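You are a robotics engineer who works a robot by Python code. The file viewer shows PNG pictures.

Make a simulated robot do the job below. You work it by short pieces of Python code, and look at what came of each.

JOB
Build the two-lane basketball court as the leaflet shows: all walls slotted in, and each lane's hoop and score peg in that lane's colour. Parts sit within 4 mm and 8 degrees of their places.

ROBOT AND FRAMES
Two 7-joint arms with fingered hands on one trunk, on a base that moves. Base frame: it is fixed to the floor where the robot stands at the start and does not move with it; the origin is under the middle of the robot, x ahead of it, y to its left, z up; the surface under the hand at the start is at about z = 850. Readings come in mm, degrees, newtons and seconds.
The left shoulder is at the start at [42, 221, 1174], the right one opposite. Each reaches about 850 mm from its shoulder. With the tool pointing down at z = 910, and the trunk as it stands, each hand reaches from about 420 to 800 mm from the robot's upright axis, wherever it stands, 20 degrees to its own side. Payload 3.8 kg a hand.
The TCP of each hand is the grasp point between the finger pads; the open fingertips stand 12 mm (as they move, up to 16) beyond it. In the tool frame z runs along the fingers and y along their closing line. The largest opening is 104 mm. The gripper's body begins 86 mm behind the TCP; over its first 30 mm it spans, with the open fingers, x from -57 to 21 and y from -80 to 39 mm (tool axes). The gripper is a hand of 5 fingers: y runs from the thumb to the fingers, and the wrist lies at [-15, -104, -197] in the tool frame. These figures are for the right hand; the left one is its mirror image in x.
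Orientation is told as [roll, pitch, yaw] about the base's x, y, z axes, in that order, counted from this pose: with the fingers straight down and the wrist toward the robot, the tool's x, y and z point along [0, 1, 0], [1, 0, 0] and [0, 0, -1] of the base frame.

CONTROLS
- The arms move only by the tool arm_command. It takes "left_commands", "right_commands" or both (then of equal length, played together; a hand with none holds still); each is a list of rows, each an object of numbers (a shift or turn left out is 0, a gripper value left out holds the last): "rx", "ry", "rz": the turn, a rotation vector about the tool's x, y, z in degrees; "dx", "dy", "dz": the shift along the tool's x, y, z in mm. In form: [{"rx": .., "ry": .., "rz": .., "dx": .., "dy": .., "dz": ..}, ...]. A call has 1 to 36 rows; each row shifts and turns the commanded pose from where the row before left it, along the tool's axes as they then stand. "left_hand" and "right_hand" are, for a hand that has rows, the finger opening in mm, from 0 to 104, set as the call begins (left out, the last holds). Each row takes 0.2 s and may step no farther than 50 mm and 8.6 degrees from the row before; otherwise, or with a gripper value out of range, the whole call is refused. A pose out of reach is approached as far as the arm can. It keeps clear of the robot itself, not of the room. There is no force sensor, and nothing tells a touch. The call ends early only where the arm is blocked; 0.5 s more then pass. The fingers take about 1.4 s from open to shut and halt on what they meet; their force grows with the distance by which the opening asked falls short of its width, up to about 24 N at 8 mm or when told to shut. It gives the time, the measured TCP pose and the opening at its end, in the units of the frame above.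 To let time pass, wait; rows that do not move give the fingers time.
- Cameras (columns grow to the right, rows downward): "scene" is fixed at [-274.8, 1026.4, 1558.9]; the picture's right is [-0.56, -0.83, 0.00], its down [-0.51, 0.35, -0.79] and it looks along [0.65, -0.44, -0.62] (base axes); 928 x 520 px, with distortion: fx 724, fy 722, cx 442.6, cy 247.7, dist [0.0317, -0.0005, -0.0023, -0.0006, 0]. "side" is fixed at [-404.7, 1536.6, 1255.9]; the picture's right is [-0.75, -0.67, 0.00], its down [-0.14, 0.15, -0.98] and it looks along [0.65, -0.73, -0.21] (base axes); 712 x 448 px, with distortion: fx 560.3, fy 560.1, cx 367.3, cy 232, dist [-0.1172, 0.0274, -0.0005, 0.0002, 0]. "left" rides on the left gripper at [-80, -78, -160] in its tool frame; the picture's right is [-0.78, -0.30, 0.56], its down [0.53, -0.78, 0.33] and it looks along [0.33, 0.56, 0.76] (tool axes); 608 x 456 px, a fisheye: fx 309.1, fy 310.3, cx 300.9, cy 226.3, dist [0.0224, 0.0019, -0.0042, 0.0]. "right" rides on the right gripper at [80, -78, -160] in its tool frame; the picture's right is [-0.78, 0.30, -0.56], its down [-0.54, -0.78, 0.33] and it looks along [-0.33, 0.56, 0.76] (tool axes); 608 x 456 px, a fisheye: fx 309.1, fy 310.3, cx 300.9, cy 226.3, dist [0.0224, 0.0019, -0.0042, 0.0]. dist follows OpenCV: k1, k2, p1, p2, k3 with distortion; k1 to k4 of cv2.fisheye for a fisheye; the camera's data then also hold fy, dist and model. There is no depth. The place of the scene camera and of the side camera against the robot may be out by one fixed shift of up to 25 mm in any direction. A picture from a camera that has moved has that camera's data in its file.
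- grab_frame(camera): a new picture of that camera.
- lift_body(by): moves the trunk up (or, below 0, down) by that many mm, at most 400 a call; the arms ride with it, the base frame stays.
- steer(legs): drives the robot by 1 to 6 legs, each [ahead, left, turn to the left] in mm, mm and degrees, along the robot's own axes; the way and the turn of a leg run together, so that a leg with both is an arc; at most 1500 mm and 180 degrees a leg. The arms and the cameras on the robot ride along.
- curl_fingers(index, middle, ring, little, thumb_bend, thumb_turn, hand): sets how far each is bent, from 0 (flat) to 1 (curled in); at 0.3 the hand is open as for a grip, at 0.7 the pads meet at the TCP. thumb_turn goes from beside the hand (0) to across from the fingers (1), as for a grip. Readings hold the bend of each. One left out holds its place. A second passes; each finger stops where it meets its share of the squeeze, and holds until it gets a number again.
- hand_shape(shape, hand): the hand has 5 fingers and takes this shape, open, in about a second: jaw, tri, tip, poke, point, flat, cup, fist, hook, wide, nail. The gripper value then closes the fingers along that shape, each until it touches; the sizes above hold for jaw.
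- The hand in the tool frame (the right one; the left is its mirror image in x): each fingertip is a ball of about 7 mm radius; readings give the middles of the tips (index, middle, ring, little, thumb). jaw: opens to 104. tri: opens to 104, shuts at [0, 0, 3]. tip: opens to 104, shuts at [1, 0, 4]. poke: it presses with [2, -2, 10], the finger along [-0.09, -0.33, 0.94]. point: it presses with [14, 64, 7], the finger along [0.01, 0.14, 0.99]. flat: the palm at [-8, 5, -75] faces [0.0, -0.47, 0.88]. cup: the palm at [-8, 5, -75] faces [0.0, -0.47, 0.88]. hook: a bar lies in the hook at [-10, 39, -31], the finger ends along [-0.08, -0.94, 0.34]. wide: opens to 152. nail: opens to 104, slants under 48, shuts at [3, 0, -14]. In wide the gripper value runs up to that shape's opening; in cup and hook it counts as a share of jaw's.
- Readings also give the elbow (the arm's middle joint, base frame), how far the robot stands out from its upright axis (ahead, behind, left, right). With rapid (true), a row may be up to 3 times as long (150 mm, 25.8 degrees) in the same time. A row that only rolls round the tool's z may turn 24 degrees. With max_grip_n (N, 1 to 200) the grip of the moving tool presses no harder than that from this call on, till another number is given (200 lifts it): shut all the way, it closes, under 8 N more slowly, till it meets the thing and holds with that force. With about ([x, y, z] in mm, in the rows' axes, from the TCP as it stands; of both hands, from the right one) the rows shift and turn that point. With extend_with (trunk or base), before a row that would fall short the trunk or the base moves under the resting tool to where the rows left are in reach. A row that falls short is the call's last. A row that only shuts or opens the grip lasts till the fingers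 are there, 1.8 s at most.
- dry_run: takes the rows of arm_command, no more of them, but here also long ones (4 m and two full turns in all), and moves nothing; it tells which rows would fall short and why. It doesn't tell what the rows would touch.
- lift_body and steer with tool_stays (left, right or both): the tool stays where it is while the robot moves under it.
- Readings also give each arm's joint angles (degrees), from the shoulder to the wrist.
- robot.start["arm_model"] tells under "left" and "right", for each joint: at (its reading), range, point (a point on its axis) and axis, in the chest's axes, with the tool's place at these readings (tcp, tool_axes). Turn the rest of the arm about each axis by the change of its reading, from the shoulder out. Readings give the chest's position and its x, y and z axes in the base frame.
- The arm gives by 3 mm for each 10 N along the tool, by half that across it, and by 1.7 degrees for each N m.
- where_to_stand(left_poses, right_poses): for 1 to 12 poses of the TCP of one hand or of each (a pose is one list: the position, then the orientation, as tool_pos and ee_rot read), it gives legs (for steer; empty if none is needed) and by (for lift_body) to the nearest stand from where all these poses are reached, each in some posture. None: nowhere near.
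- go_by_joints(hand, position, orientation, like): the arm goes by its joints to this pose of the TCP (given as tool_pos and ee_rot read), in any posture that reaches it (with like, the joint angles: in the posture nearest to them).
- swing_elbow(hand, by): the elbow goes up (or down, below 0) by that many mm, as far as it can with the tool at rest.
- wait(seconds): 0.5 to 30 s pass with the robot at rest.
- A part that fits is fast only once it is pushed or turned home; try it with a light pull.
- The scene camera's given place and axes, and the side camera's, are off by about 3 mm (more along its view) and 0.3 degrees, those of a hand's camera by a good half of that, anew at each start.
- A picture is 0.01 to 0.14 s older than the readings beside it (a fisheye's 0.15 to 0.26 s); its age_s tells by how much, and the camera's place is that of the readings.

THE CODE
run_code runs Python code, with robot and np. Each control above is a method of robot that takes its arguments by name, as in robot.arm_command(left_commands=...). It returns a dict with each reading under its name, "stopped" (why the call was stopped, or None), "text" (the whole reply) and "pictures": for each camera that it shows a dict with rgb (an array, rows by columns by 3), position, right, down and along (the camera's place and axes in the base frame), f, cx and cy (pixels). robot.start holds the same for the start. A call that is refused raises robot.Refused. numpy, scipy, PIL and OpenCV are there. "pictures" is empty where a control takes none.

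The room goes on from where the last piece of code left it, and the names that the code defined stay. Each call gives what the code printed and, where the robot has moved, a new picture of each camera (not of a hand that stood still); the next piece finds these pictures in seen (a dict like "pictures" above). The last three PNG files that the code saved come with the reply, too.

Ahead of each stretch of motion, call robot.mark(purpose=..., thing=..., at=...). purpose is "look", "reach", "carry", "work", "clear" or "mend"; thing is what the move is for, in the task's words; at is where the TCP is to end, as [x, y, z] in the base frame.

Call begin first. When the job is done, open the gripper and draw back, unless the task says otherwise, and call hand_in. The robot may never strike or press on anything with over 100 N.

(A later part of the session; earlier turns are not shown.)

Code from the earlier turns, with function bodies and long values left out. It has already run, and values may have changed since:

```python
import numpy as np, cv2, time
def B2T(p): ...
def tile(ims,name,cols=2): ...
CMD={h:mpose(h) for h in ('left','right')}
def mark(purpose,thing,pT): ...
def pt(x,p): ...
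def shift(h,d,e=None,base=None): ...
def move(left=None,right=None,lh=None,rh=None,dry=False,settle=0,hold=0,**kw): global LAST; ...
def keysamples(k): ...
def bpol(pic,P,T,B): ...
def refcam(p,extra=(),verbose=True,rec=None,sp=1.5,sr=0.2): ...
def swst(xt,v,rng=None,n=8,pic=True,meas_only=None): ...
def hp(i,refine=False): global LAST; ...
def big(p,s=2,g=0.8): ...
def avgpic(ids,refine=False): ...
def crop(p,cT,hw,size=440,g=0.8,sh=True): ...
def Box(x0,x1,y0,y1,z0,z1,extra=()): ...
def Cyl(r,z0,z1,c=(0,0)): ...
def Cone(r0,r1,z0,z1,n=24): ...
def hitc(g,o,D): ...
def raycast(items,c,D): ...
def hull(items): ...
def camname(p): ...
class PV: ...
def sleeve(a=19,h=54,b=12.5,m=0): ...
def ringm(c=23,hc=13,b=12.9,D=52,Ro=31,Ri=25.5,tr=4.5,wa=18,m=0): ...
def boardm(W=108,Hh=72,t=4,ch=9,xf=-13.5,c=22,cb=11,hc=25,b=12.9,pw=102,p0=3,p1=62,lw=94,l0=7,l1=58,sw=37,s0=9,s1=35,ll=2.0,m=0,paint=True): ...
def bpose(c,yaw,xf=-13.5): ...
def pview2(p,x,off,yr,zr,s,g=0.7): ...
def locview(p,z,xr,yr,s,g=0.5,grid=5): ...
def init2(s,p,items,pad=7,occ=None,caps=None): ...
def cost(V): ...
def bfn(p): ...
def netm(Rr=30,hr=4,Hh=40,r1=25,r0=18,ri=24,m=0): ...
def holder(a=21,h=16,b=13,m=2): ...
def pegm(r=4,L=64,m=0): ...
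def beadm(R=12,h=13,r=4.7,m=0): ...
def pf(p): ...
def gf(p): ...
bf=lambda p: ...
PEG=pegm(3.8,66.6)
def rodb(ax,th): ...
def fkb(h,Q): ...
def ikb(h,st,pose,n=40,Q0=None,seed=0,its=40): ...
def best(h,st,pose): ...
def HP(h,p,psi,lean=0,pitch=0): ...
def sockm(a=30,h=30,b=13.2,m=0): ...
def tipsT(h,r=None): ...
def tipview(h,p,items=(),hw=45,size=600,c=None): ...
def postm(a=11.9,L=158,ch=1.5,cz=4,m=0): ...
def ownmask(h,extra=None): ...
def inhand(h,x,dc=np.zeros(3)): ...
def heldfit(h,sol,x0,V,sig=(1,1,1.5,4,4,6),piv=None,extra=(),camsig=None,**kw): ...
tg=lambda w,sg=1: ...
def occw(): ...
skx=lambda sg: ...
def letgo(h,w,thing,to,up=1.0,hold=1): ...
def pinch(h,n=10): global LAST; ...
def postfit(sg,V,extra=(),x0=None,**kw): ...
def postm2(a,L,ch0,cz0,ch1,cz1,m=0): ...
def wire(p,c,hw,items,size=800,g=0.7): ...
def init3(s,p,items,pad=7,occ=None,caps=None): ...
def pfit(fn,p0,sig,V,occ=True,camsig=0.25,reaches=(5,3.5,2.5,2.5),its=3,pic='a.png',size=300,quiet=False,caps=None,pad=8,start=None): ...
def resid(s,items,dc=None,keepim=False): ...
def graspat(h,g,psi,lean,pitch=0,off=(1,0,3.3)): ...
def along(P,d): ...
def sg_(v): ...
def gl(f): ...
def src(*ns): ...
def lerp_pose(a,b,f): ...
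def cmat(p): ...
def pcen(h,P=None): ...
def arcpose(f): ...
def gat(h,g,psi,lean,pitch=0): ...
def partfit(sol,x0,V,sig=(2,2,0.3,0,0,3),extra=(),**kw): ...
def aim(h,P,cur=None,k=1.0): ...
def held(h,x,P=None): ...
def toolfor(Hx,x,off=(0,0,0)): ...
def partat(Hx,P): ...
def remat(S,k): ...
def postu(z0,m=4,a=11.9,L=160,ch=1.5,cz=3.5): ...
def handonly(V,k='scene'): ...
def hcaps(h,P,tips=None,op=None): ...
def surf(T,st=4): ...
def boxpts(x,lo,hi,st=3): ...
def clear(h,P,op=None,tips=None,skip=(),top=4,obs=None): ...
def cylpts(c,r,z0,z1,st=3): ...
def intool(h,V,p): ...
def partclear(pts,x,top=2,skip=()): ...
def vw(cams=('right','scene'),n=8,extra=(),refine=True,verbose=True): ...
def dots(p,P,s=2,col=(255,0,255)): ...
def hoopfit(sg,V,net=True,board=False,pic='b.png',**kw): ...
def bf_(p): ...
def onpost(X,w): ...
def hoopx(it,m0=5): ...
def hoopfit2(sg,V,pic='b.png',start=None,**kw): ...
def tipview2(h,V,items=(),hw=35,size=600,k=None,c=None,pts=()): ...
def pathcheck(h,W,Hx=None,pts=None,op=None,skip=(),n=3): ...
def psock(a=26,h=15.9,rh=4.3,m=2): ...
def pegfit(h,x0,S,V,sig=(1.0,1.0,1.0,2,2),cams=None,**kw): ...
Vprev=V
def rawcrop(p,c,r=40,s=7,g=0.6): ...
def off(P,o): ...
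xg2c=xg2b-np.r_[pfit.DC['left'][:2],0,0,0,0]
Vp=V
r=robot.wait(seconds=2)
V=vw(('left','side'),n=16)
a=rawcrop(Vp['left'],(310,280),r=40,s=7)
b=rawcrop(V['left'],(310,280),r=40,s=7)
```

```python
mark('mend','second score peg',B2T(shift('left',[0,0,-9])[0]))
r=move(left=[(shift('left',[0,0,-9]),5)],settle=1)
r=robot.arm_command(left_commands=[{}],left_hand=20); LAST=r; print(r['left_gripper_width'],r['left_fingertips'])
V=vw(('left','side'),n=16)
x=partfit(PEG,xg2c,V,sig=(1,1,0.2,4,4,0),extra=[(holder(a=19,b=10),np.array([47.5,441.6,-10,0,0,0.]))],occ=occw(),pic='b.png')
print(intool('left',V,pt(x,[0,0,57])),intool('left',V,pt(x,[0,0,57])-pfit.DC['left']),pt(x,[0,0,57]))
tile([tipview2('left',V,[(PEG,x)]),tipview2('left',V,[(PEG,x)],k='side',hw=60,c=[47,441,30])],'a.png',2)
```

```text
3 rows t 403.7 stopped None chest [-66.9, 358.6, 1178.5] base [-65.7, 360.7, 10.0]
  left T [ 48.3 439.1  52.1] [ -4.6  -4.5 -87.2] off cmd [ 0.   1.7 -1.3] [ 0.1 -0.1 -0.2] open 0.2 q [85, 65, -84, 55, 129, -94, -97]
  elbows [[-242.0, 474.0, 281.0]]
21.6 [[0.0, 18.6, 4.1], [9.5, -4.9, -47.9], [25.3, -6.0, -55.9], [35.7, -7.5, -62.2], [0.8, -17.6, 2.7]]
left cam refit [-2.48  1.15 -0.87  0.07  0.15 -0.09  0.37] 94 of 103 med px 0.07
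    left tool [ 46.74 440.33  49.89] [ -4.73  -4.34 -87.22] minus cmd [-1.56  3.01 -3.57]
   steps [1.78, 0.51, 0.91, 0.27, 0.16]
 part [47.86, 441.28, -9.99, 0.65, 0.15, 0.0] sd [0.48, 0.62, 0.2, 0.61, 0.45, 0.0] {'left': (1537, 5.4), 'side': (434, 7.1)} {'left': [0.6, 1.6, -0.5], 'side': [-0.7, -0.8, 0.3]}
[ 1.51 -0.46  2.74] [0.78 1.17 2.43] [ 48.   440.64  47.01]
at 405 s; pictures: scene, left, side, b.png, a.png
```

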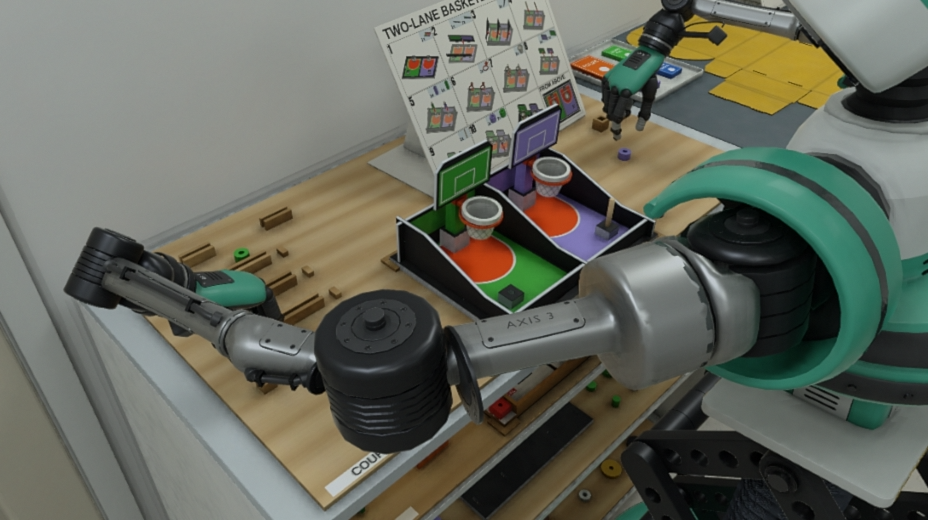

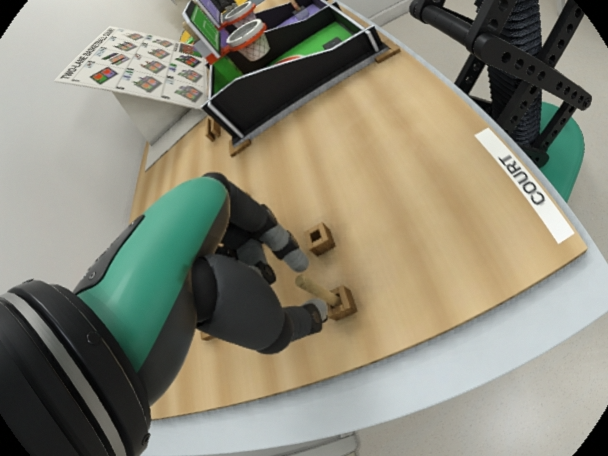

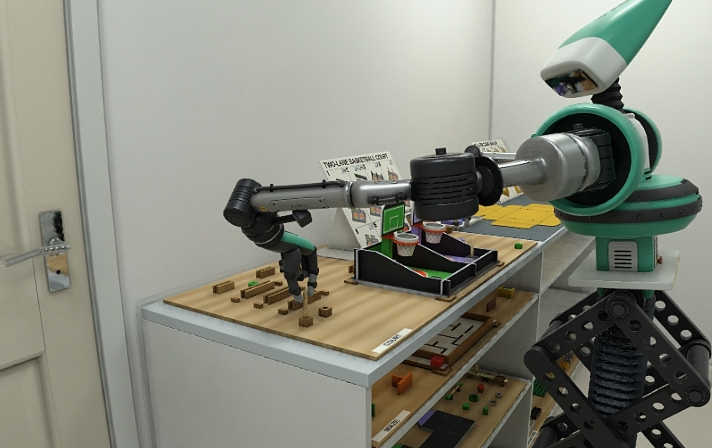

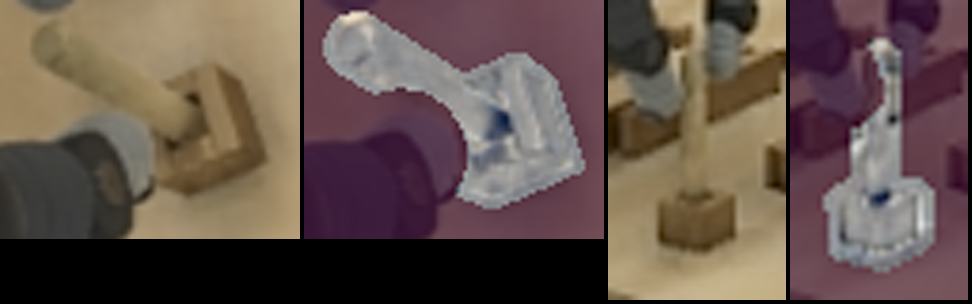

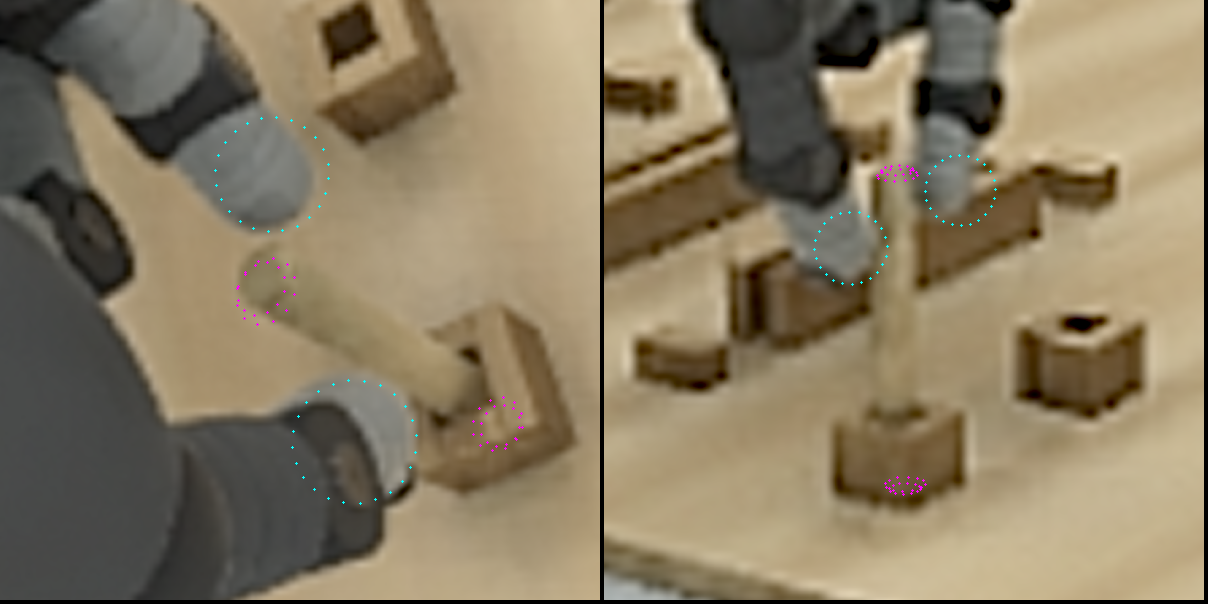

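```python
r=move(left=[(along(CMD['left'],[1.0,1.1,-0.3]),3)],settle=2)
Vp=vw(('left',),n=16)
r=pinch('left',4.0)
r=robot.arm_command(left_commands=[{},{}]); LAST=r; print(r['left_gripper_width'],r['left_fingertips'],r['left_bend'])
V=vw(('left','side'),n=16)
tile([rawcrop(Vp['left'],(310,285),r=35,s=6),rawcrop(V['left'],(310,285),r=35,s=6),rawcrop(Vprev['left'],(310,285),r=35,s=6)],'a.png',3)
```

```text
3 rows t 406.1 stopped None chest [-66.9, 358.6, 1178.5] base [-65.7, 360.7, 10.0]
  left T [ 49.6 439.2  52.5] [ -4.6  -4.5 -87.1] off cmd [ 0.2  2.9 -1.2] [ 0.1 -0.1 -0.1] open 20.3 q [85, 65, -84, 55, 129, -94, -97]
  elbows [[-241.0, 471.0, 274.0]]
left cam refit [-1.66  1.55 -1.34  0.08  0.09 -0.09  0.35] 93 of 104 med px 0.08
    left tool [ 47.89 440.31  50.19] [ -4.73  -4.33 -87.21] minus cmd [-1.49  4.01 -3.57]
 pinch t 407.4 open 1.1 [[-1.0, 8.7, 5.1], [7.8, -4.3, -51.4], [24.9, -6.8, -58.5], [35.9, -8.8, -65.1], [0.5, -7.9, 2.9]] None
0.0 [[-1.0, 8.7, 5.1], [8.4, -4.3, -54.3], [24.8, -6.1, -61.6], [37.9, -5.3, -68.3], [0.5, -7.9, 2.9]] [0.67, 0.98, 0.99, 1.0, 0.7, 1.0]
left cam refit [-1.61  1.12 -0.82  0.09  0.07 -0.06  0.36] 94 of 103 med px 0.06
    left tool [ 48.15 439.84  50.66] [ -4.7   -4.33 -87.2 ] minus cmd [-1.22  3.54 -3.1 ]
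at 408 s; pictures: scene, left, side, a.png
```

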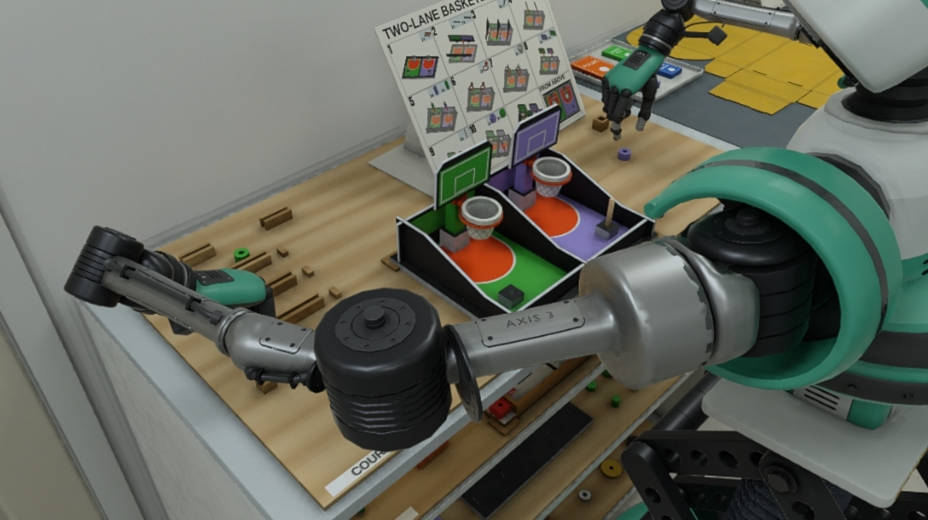

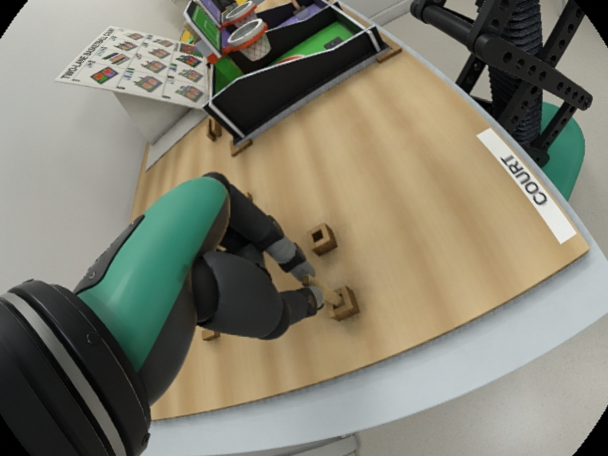

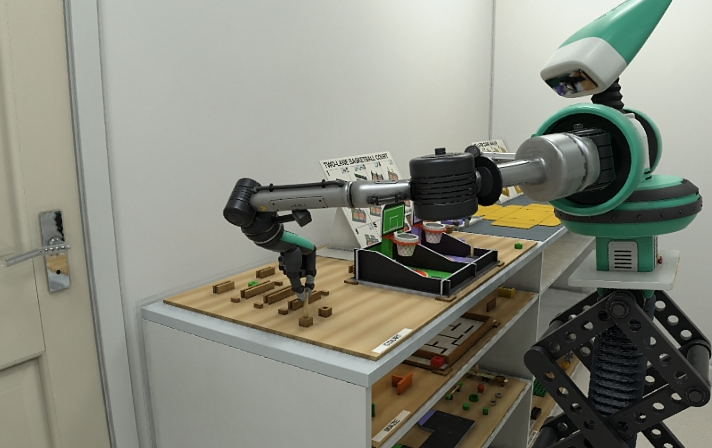

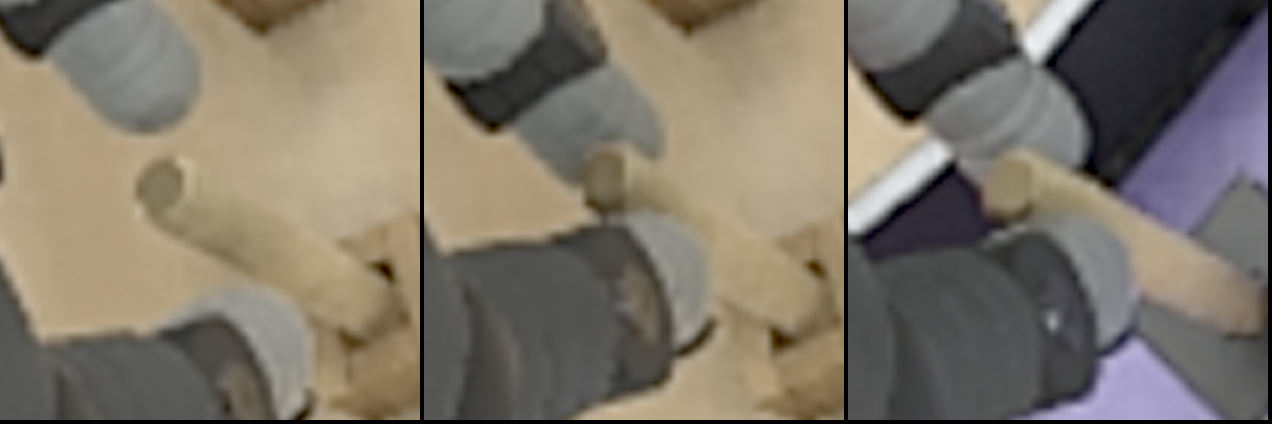

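```python
r=move(left=[(along(CMD['left'],[-2.4,0.3,0]),3)],lh=16,hold=2,settle=2); print(r['left_fingertips'])
V=vw(('left','side'),n=16)
x=partfit(PEG,xg2c,V,sig=(1,1,0.2,4,4,0),extra=[(holder(a=19,b=10),np.array([47.5,441.6,-10,0,0,0.]))],occ=occw(),pic=None)
print(intool('left',V,pt(x,[0,0,57])),intool('left',V,pt(x,[0,0,57])-pfit.DC['left']),pt(x,[0,0,57]))
tile([rawcrop(Vp['left'],(310,285),r=35,s=6),rawcrop(V['left'],(310,285),r=35,s=6),rawcrop(Vprev['left'],(310,285),r=35,s=6)],'a.png',3)
```

```text
5 rows t 410.0 stopped None chest [-66.9, 358.6, 1178.5] base [-65.7, 360.7, 10.0]
  left T [ 48.7 438.8  51.8] [ -4.6  -4.5 -87.2] off cmd [ 1.7  2.9 -2.1] [ 0.1 -0.1 -0.2] open 16.4 q [85, 66, -84, 56, 129, -93, -97]
  elbows [[-245.0, 475.0, 274.0]]
[[-0.4, 14.2, 3.3], [8.3, -2.8, -46.9], [25.6, -8.0, -55.0], [37.6, -8.0, -63.2], [0.2, -16.6, 3.3]]
left cam refit [-1.98  0.55 -0.23  0.03 -0.   -0.18  0.37] 96 of 103 med px 0.08
    left tool [ 46.54 438.6   50.65] [ -4.65  -4.37 -87.25] minus cmd [-0.47  2.71 -3.32]
   steps [0.77, 0.32, 0.48, 0.22]
 part [47.47, 441.49, -10.02, -0.49, -0.54, 0.0] sd [0.52, 0.67, 0.2, 0.62, 0.49, 0.0] {'left': (1449, 6.6), 'side': (423, 7.6)} {'left': [0.5, 1.3, -0.2], 'side': [-0.6, -0.7, 0.3]}
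[ 0.84 -3.62  3.35] [ 0.25 -2.3   3.28] [ 46.94 441.97  46.98]
at 410 s; pictures: scene, left, side, a.png
```

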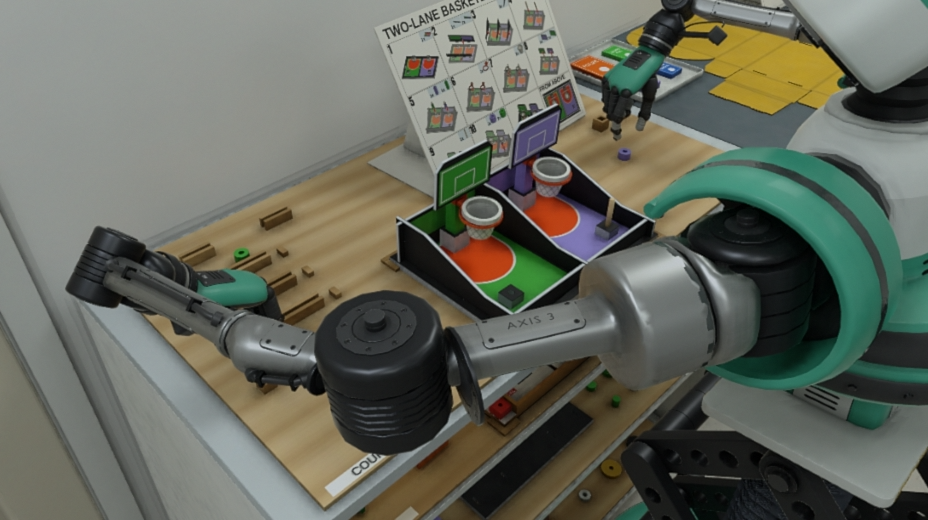

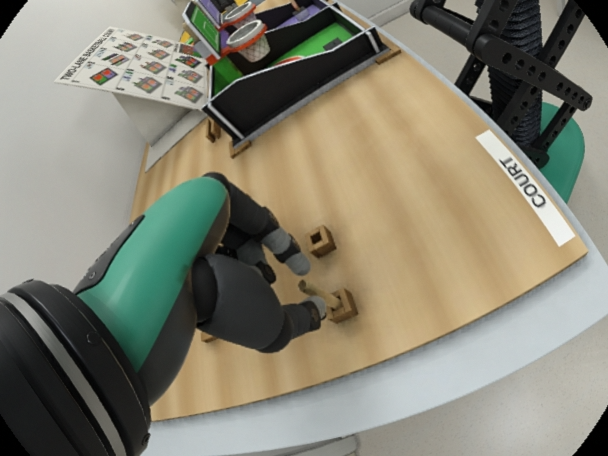

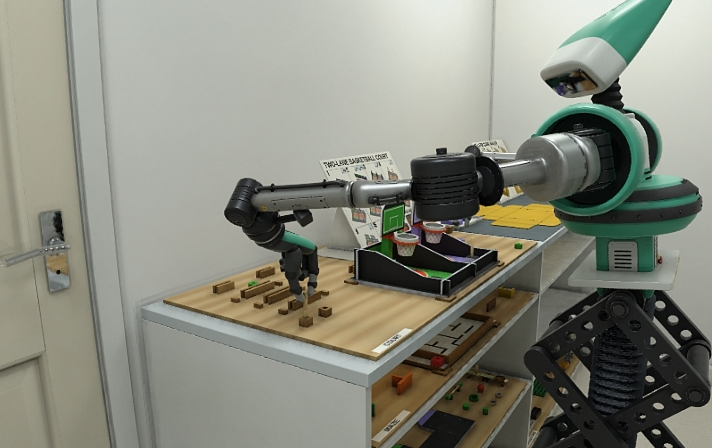

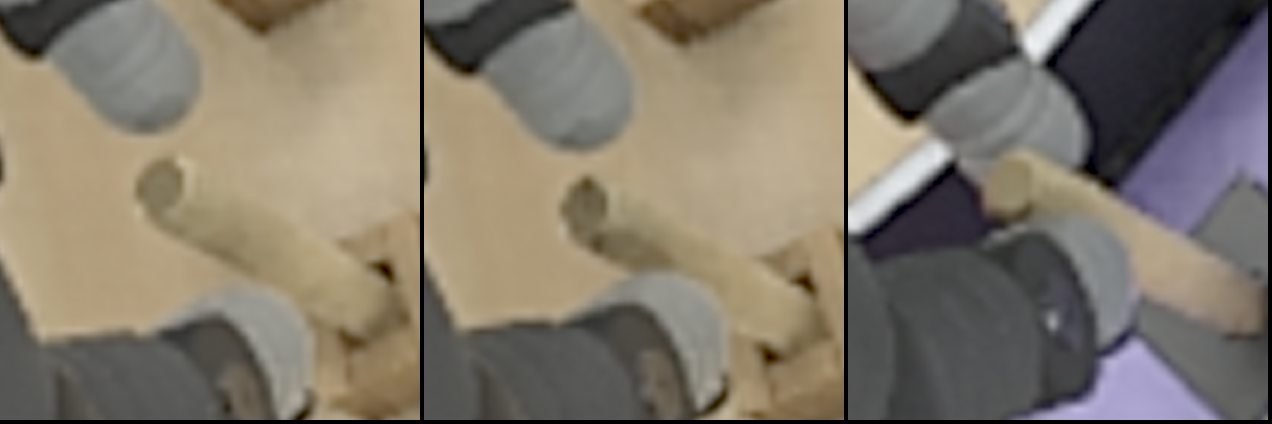

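```python
r=move(left=[(along(CMD['left'],[-2.0,-1.6,0]),3)],settle=2); print(r['left_fingertips'])
V=vw(('left','side'),n=16)
im=rawcrop(V['left'],(310,285),r=35,s=6).copy(); cv2.circle(im,(143,195),3,(255,0,0),-1)
tile([im,crop(V['side'],[47,441,40],40,size=420)],'a.png',2)
```

```text
3 rows t 410.7 stopped None chest [-66.9, 358.6, 1178.5] base [-65.7, 360.7, 10.0]
  left T [ 46.2 440.3  52.3] [ -4.6  -4.5 -87.1] off cmd [ 1.3  2.9 -1.7] [ 0.1 -0.1 -0.1] open 16.4 q [84, 66, -84, 56, 129, -93, -97]
  elbows [[-243.0, 473.0, 279.0]]
[[-0.4, 14.2, 3.3], [8.3, -2.8, -46.9], [25.6, -8.0, -55.0], [36.5, -8.8, -61.6], [0.2, -16.6, 3.3]]
left cam refit [-1.51  1.07 -0.5  -0.01  0.02 -0.08  0.37] 97 of 106 med px 0.07
    left tool [ 44.34 440.37  50.64] [ -4.64  -4.4  -87.16] minus cmd [-0.59  2.98 -3.37]
at 411 s; pictures: scene, side, a.png
```

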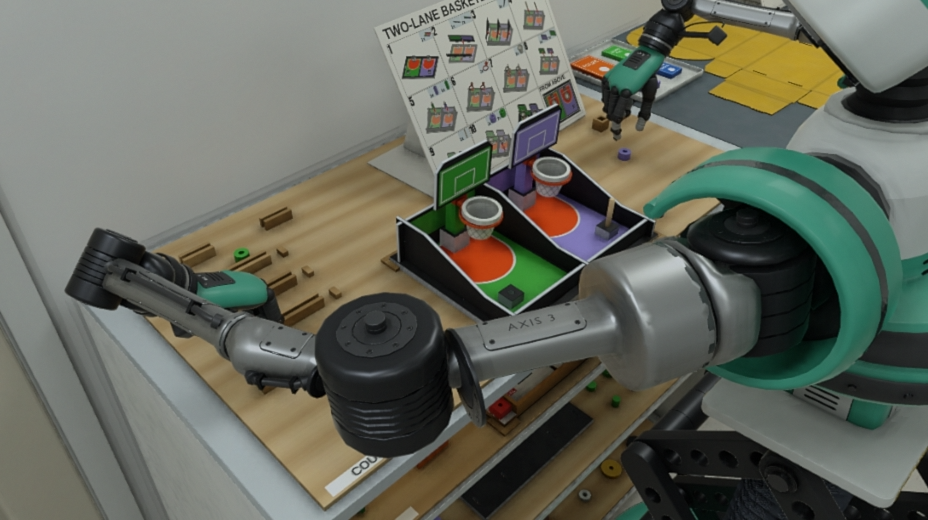

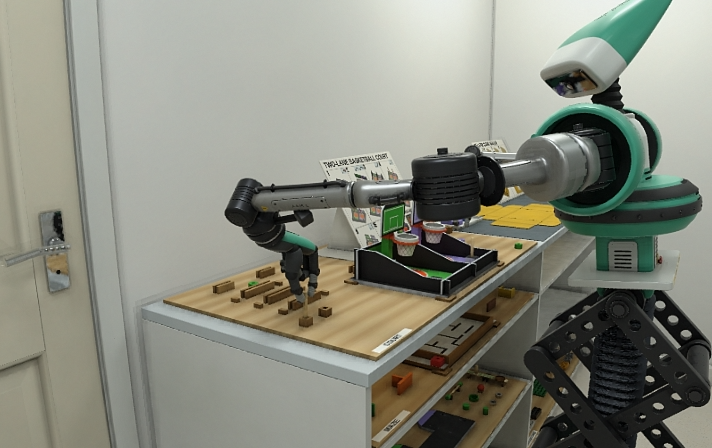

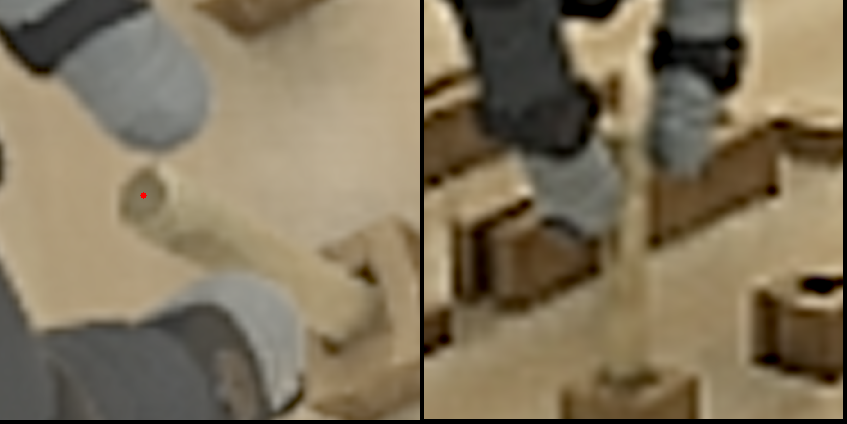

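```python
Vp=V
r=pinch('left',4.5)
r=robot.arm_command(left_commands=[{},{}]); LAST=r; print(r['left_gripper_width'],r['left_fingertips'],r['left_bend'])
V=vw(('left','side'),n=16)
tile([rawcrop(Vp['left'],(310,285),r=35,s=6),rawcrop(V['left'],(310,285),r=35,s=6),rawcrop(Vprev['left'],(310,285),r=35,s=6)],'a.png',3)
```

```text
pinch t 411.8 open 1.9 [[-1.7, 3.1, 3.2], [8.6, -4.5, -49.8], [25.4, -7.0, -58.0], [36.6, -8.5, -64.2], [-0.2, -6.7, 1.8]] None
0.0 [[-1.1, 3.7, 4.7], [7.9, -2.8, -51.1], [25.4, -7.0, -58.0], [36.8, -8.1, -63.7], [-0.4, -6.4, 3.8]] [0.69, 0.95, 0.97, 0.98, 0.7, 1.0]
left cam refit [-1.27  0.69 -0.6   0.04  0.06 -0.18  0.36] 99 of 107 med px 0.07
    left tool [ 44.12 439.86  50.53] [ -4.67  -4.35 -87.28] minus cmd [-0.81  2.46 -3.49]
at 413 s; pictures: scene, left, side, a.png
```

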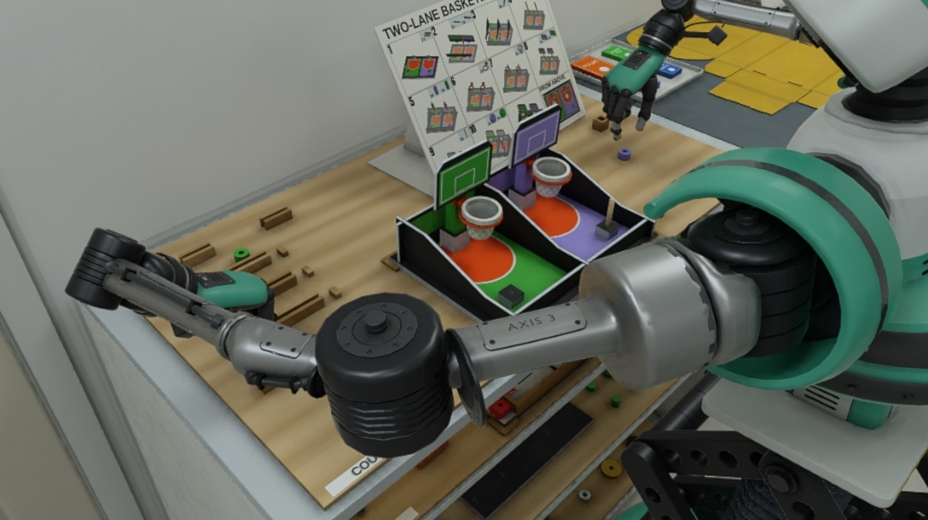

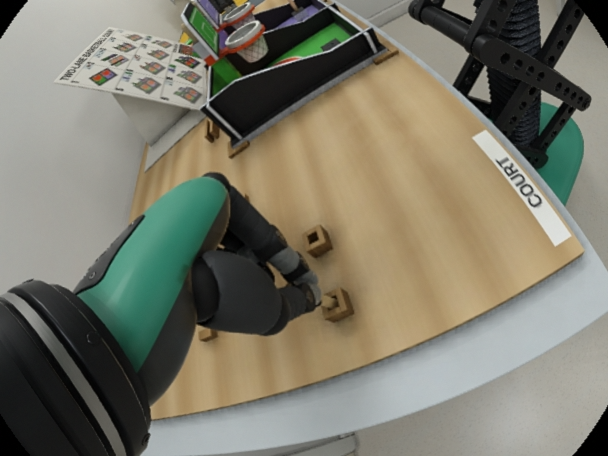

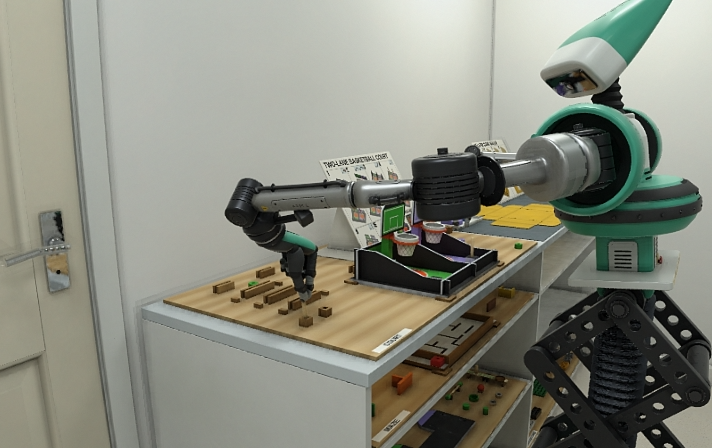

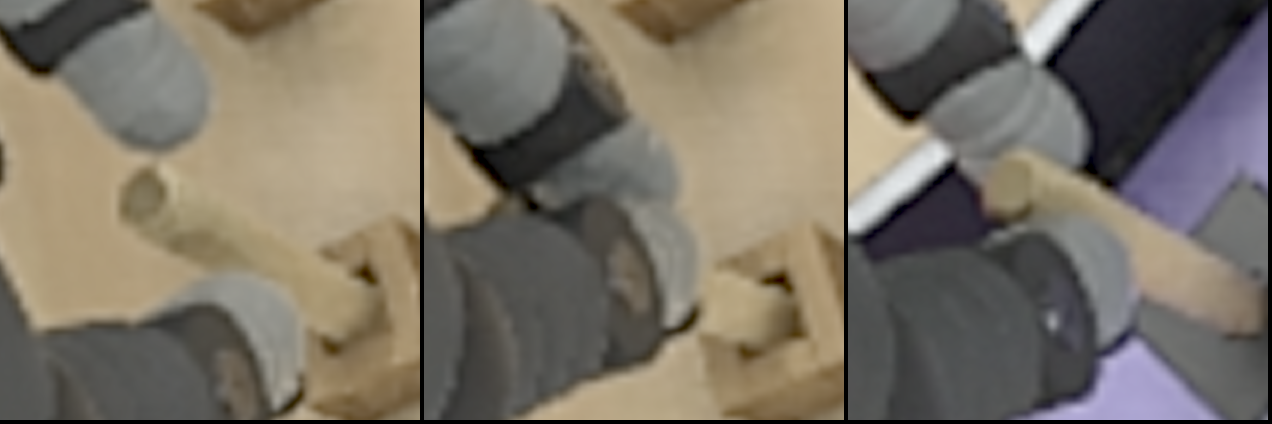

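```python
V=vw(('left','side','scene'),n=16)
tile([crop(V['side'],[47,441,30],55,size=500),crop(V['scene'],[47,441,10],45,size=500),rawcrop(V['left'],(325,295),r=42,s=6)],'a.png',3)
for k in ('tri','tip','jaw'):
    print(k,[ (h['t'] if 't' in h else None) for h in []])
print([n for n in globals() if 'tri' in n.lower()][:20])
```

```text
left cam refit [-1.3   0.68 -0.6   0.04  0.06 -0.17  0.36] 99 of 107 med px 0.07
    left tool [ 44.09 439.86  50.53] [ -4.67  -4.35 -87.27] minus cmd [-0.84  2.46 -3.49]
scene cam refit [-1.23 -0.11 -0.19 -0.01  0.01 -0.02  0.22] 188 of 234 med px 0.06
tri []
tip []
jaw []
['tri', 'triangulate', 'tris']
at 413 s; pictures: a.png
```

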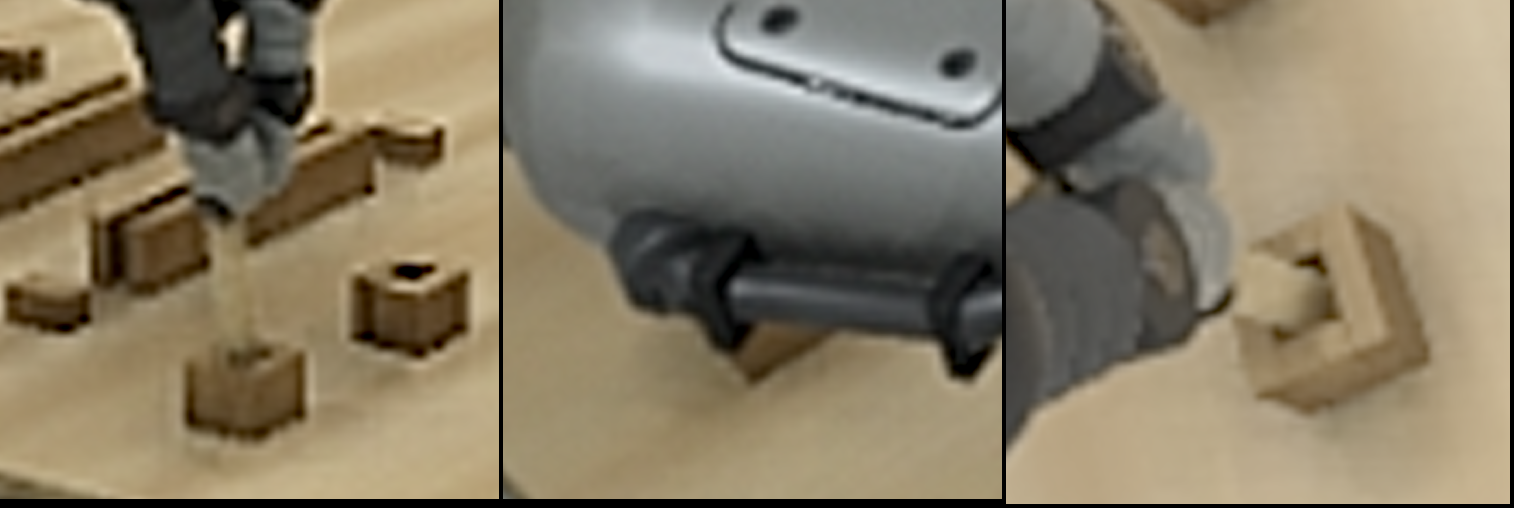

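```python
r=robot.arm_command(left_commands=[{},{},{},{}],left_hand=22); LAST=r; print(r['left_gripper_width'],r['left_fingertips'])
V=vw(('left','side'),n=16)
im=rawcrop(V['left'],(310,285),r=35,s=6).copy(); cv2.circle(im,(163,188),3,(255,0,0),-1)
x=partfit(PEG,xg2c,V,sig=(1,1,0.2,6,6,0),extra=[(holder(a=19,b=10),np.array([47.5,441.6,-10,0,0,0.]))],occ=occw(),pic='b.png')
print(intool('left',V,pt(x,[0,0,57])),intool('left',V,pt(x,[0,0,57])-pfit.DC['left']),pt(x,[0,0,57]))
tile([im,crop(V['side'],[47,441,30],50,size=420)],'a.png',2)
```

```text
19.2 [[0.4, 17.4, 4.5], [8.6, -4.4, -47.3], [24.6, -7.3, -54.9], [35.8, -7.6, -62.0], [0.0, -18.1, 3.4]]
left cam refit [-1.61  0.68 -0.47  0.05  0.06 -0.14  0.35] 98 of 106 med px 0.07
    left tool [ 44.03 439.92  50.55] [ -4.68  -4.35 -87.24] minus cmd [-0.9   2.53 -3.47]
   steps [2.69, 1.32, 1.18, 1.24, 0.56, 0.23]
 part [47.18, 440.8, -9.99, -0.38, 5.49, 0.0] sd [0.64, 0.63, 0.2, 0.62, 0.62, 0.0] {'left': (1428, 6.4), 'side': (389, 7.4)} {'left': [0.6, 1.8, -0.6], 'side': [-0.6, -0.7, 0.3]}
[ 8.93 -1.12  3.01] [8.26 0.66 2.63] [ 52.63 441.17  46.75]
at 415 s; pictures: scene, left, side, b.png, a.png
```

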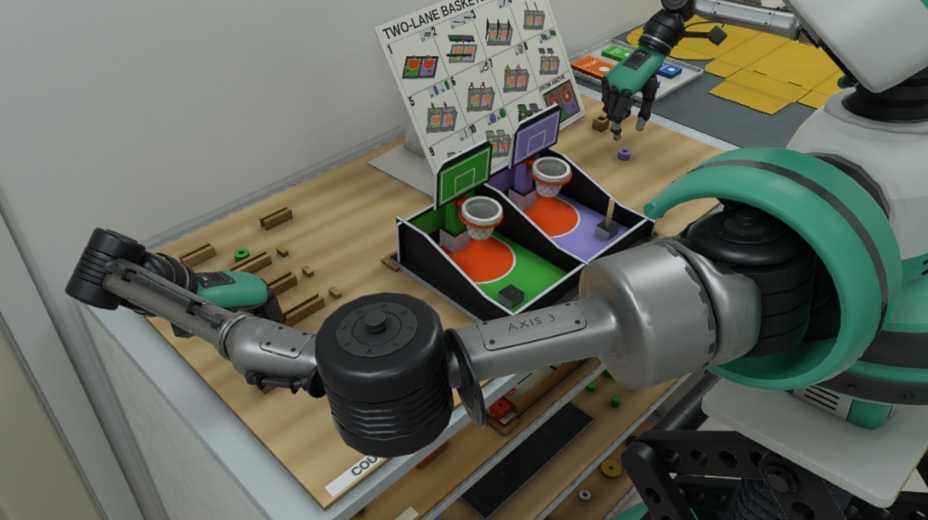

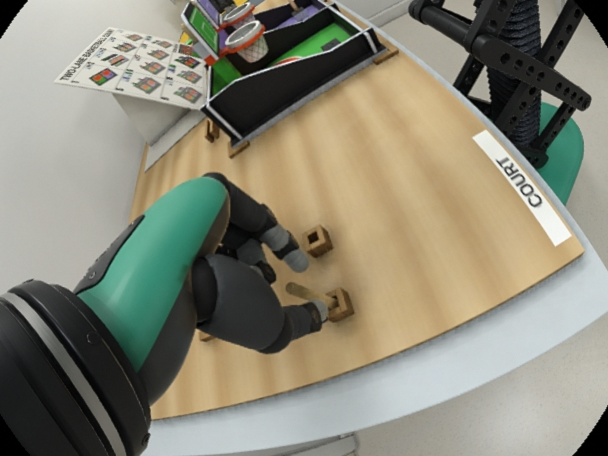

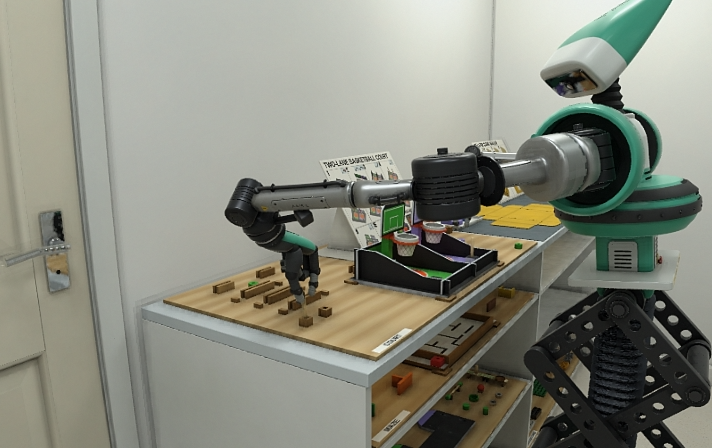

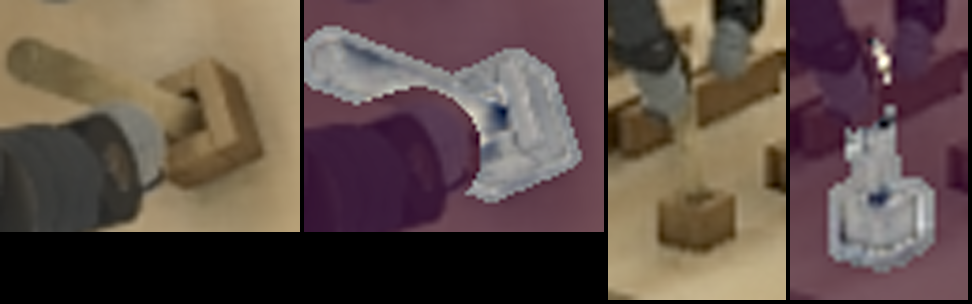

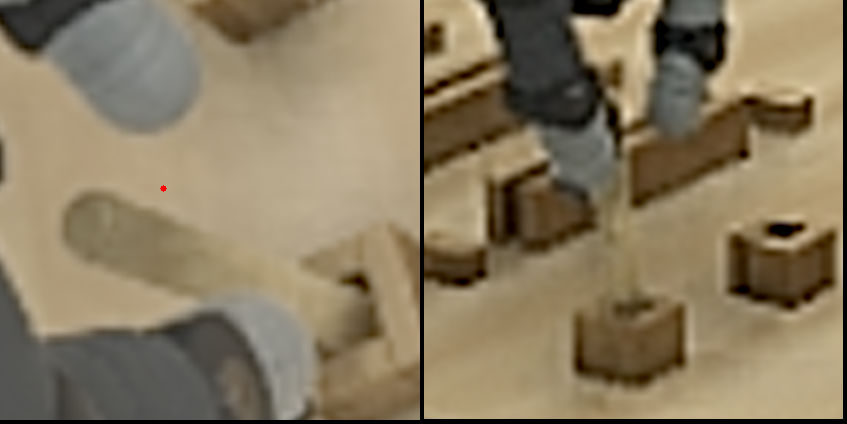

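```python
r=move(left=[(along(CMD['left'],[7.2,-0.5,0.3]),4)],settle=3); print(r['left_gripper_width'],r['left_fingertips'])
V=vw(('left','side'),n=16)
im=rawcrop(V['left'],(310,285),r=35,s=6).copy(); cv2.circle(im,(149,193),3,(255,0,0),-1)
x=partfit(PEG,x,V,sig=(1,1,0.2,2,2,0),extra=[(holder(a=19,b=10),np.array([47.5,441.6,-10,0,0,0.]))],occ=occw(),pic=None)
print(intool('left',V,pt(x,[0,0,57])),intool('left',V,pt(x,[0,0,57])-pfit.DC['left']),pt(x,[0,0,57]))
tile([im,crop(V['side'],[47,441,30],50,size=420)],'a.png',2)
```

```text
5 rows t 415.6 stopped None chest [-67.0, 358.6, 1178.5] base [-65.7, 360.7, 10.0]
  left T [ 53.9 439.9  51.3] [ -4.6  -4.5 -87.2] off cmd [ 1.8  1.7 -1.8] [ 0.1 -0.1 -0.2] open 19.2 q [85, 64, -84, 53, 129, -94, -98]
  elbows [[-235.0, 472.0, 277.0]]
19.2 [[0.4, 17.4, 4.5], [8.6, -4.4, -47.3], [24.6, -7.3, -54.9], [35.8, -7.6, -62.0], [0.0, -18.1, 3.4]]
left cam refit [-2.19  1.22 -0.18 -0.05  0.11 -0.16  0.34] 88 of 102 med px 0.06
    left tool [ 51.24 441.61  50.02] [ -4.66  -4.38 -87.21] minus cmd [-0.8   3.41 -3.08]
   steps [0.82, 0.59, 0.21, 0.1]
 part [46.94, 440.81, -10.0, -0.5, 6.01, 0.0] sd [0.57, 0.58, 0.2, 0.58, 0.54, 0.0] {'left': (1723, 6.0), 'side': (434, 7.7)} {'left': [0.7, 1.1, -0.4], 'side': [-0.7, -0.7, 0.2]}
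[1.92 0.13 3.2 ] [1.14 1.23 2.97] [ 52.91 441.31  46.69]
at 416 s; pictures: scene, left, side, a.png
```

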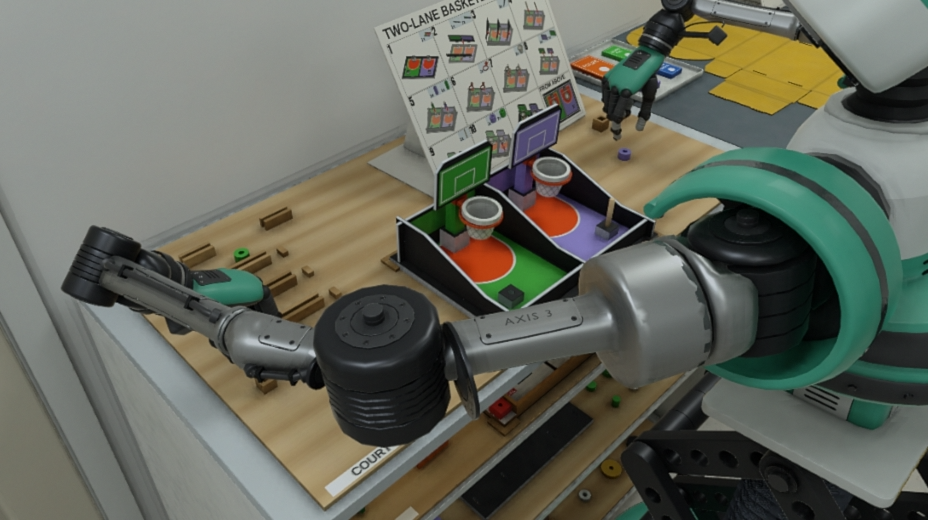

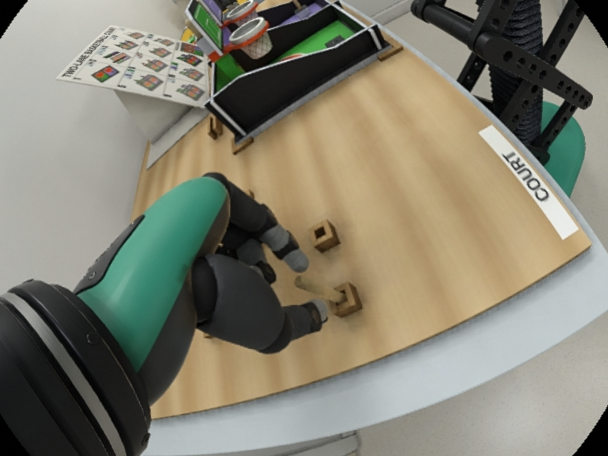

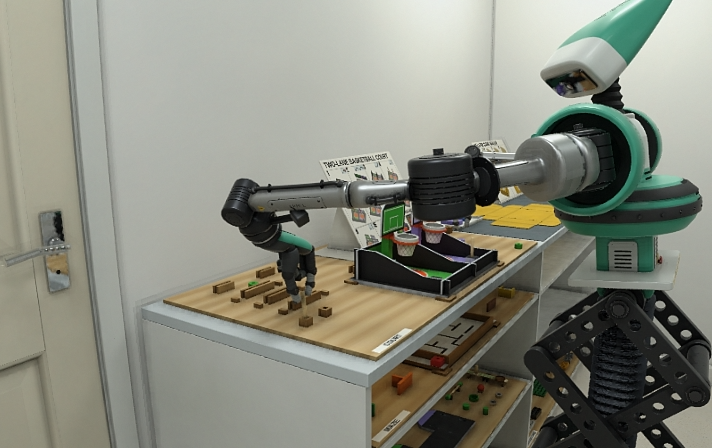

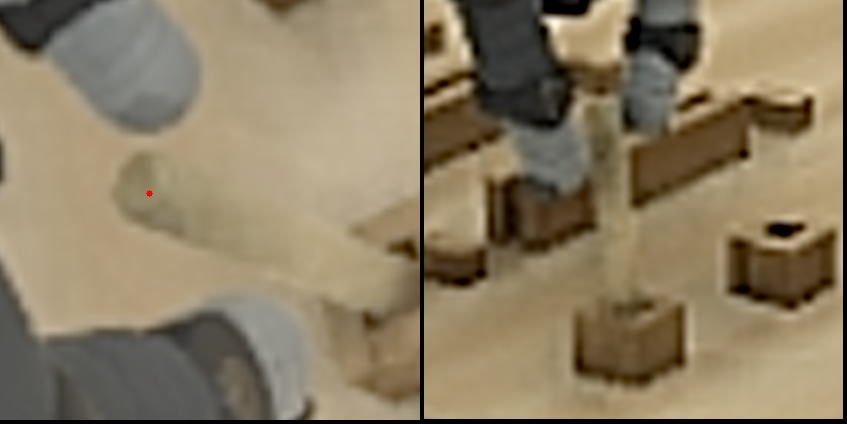

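```python
Vp=V
r=robot.arm_command(left_commands=[{},{},{},{},{},{}],left_hand=4.5,max_grip_n=5); LAST=r; print(r['left_gripper_width'],r['left_fingertips'],r['left_bend'])
V=vw(('left','side'),n=16)
tile([rawcrop(Vp['left'],(310,285),r=35,s=6),rawcrop(V['left'],(310,285),r=35,s=6),rawcrop(Vprev['left'],(310,285),r=35,s=6)],'a.png',3)
```

```text
6.9 [[-1.0, 10.4, 3.7], [8.3, -2.6, -56.7], [25.2, -5.4, -63.7], [36.3, -6.4, -69.4], [-0.5, -9.1, 1.3]] [0.67, 0.99, 1.0, 1.0, 0.68, 1.0]
left cam refit [-2.75  1.05 -0.18 -0.03  0.12 -0.08  0.34] 87 of 102 med px 0.07
    left tool [ 50.72 441.7   49.96] [ -4.68  -4.36 -87.13] minus cmd [-1.32  3.51 -3.14]
at 418 s; pictures: scene, left, side, a.png
```

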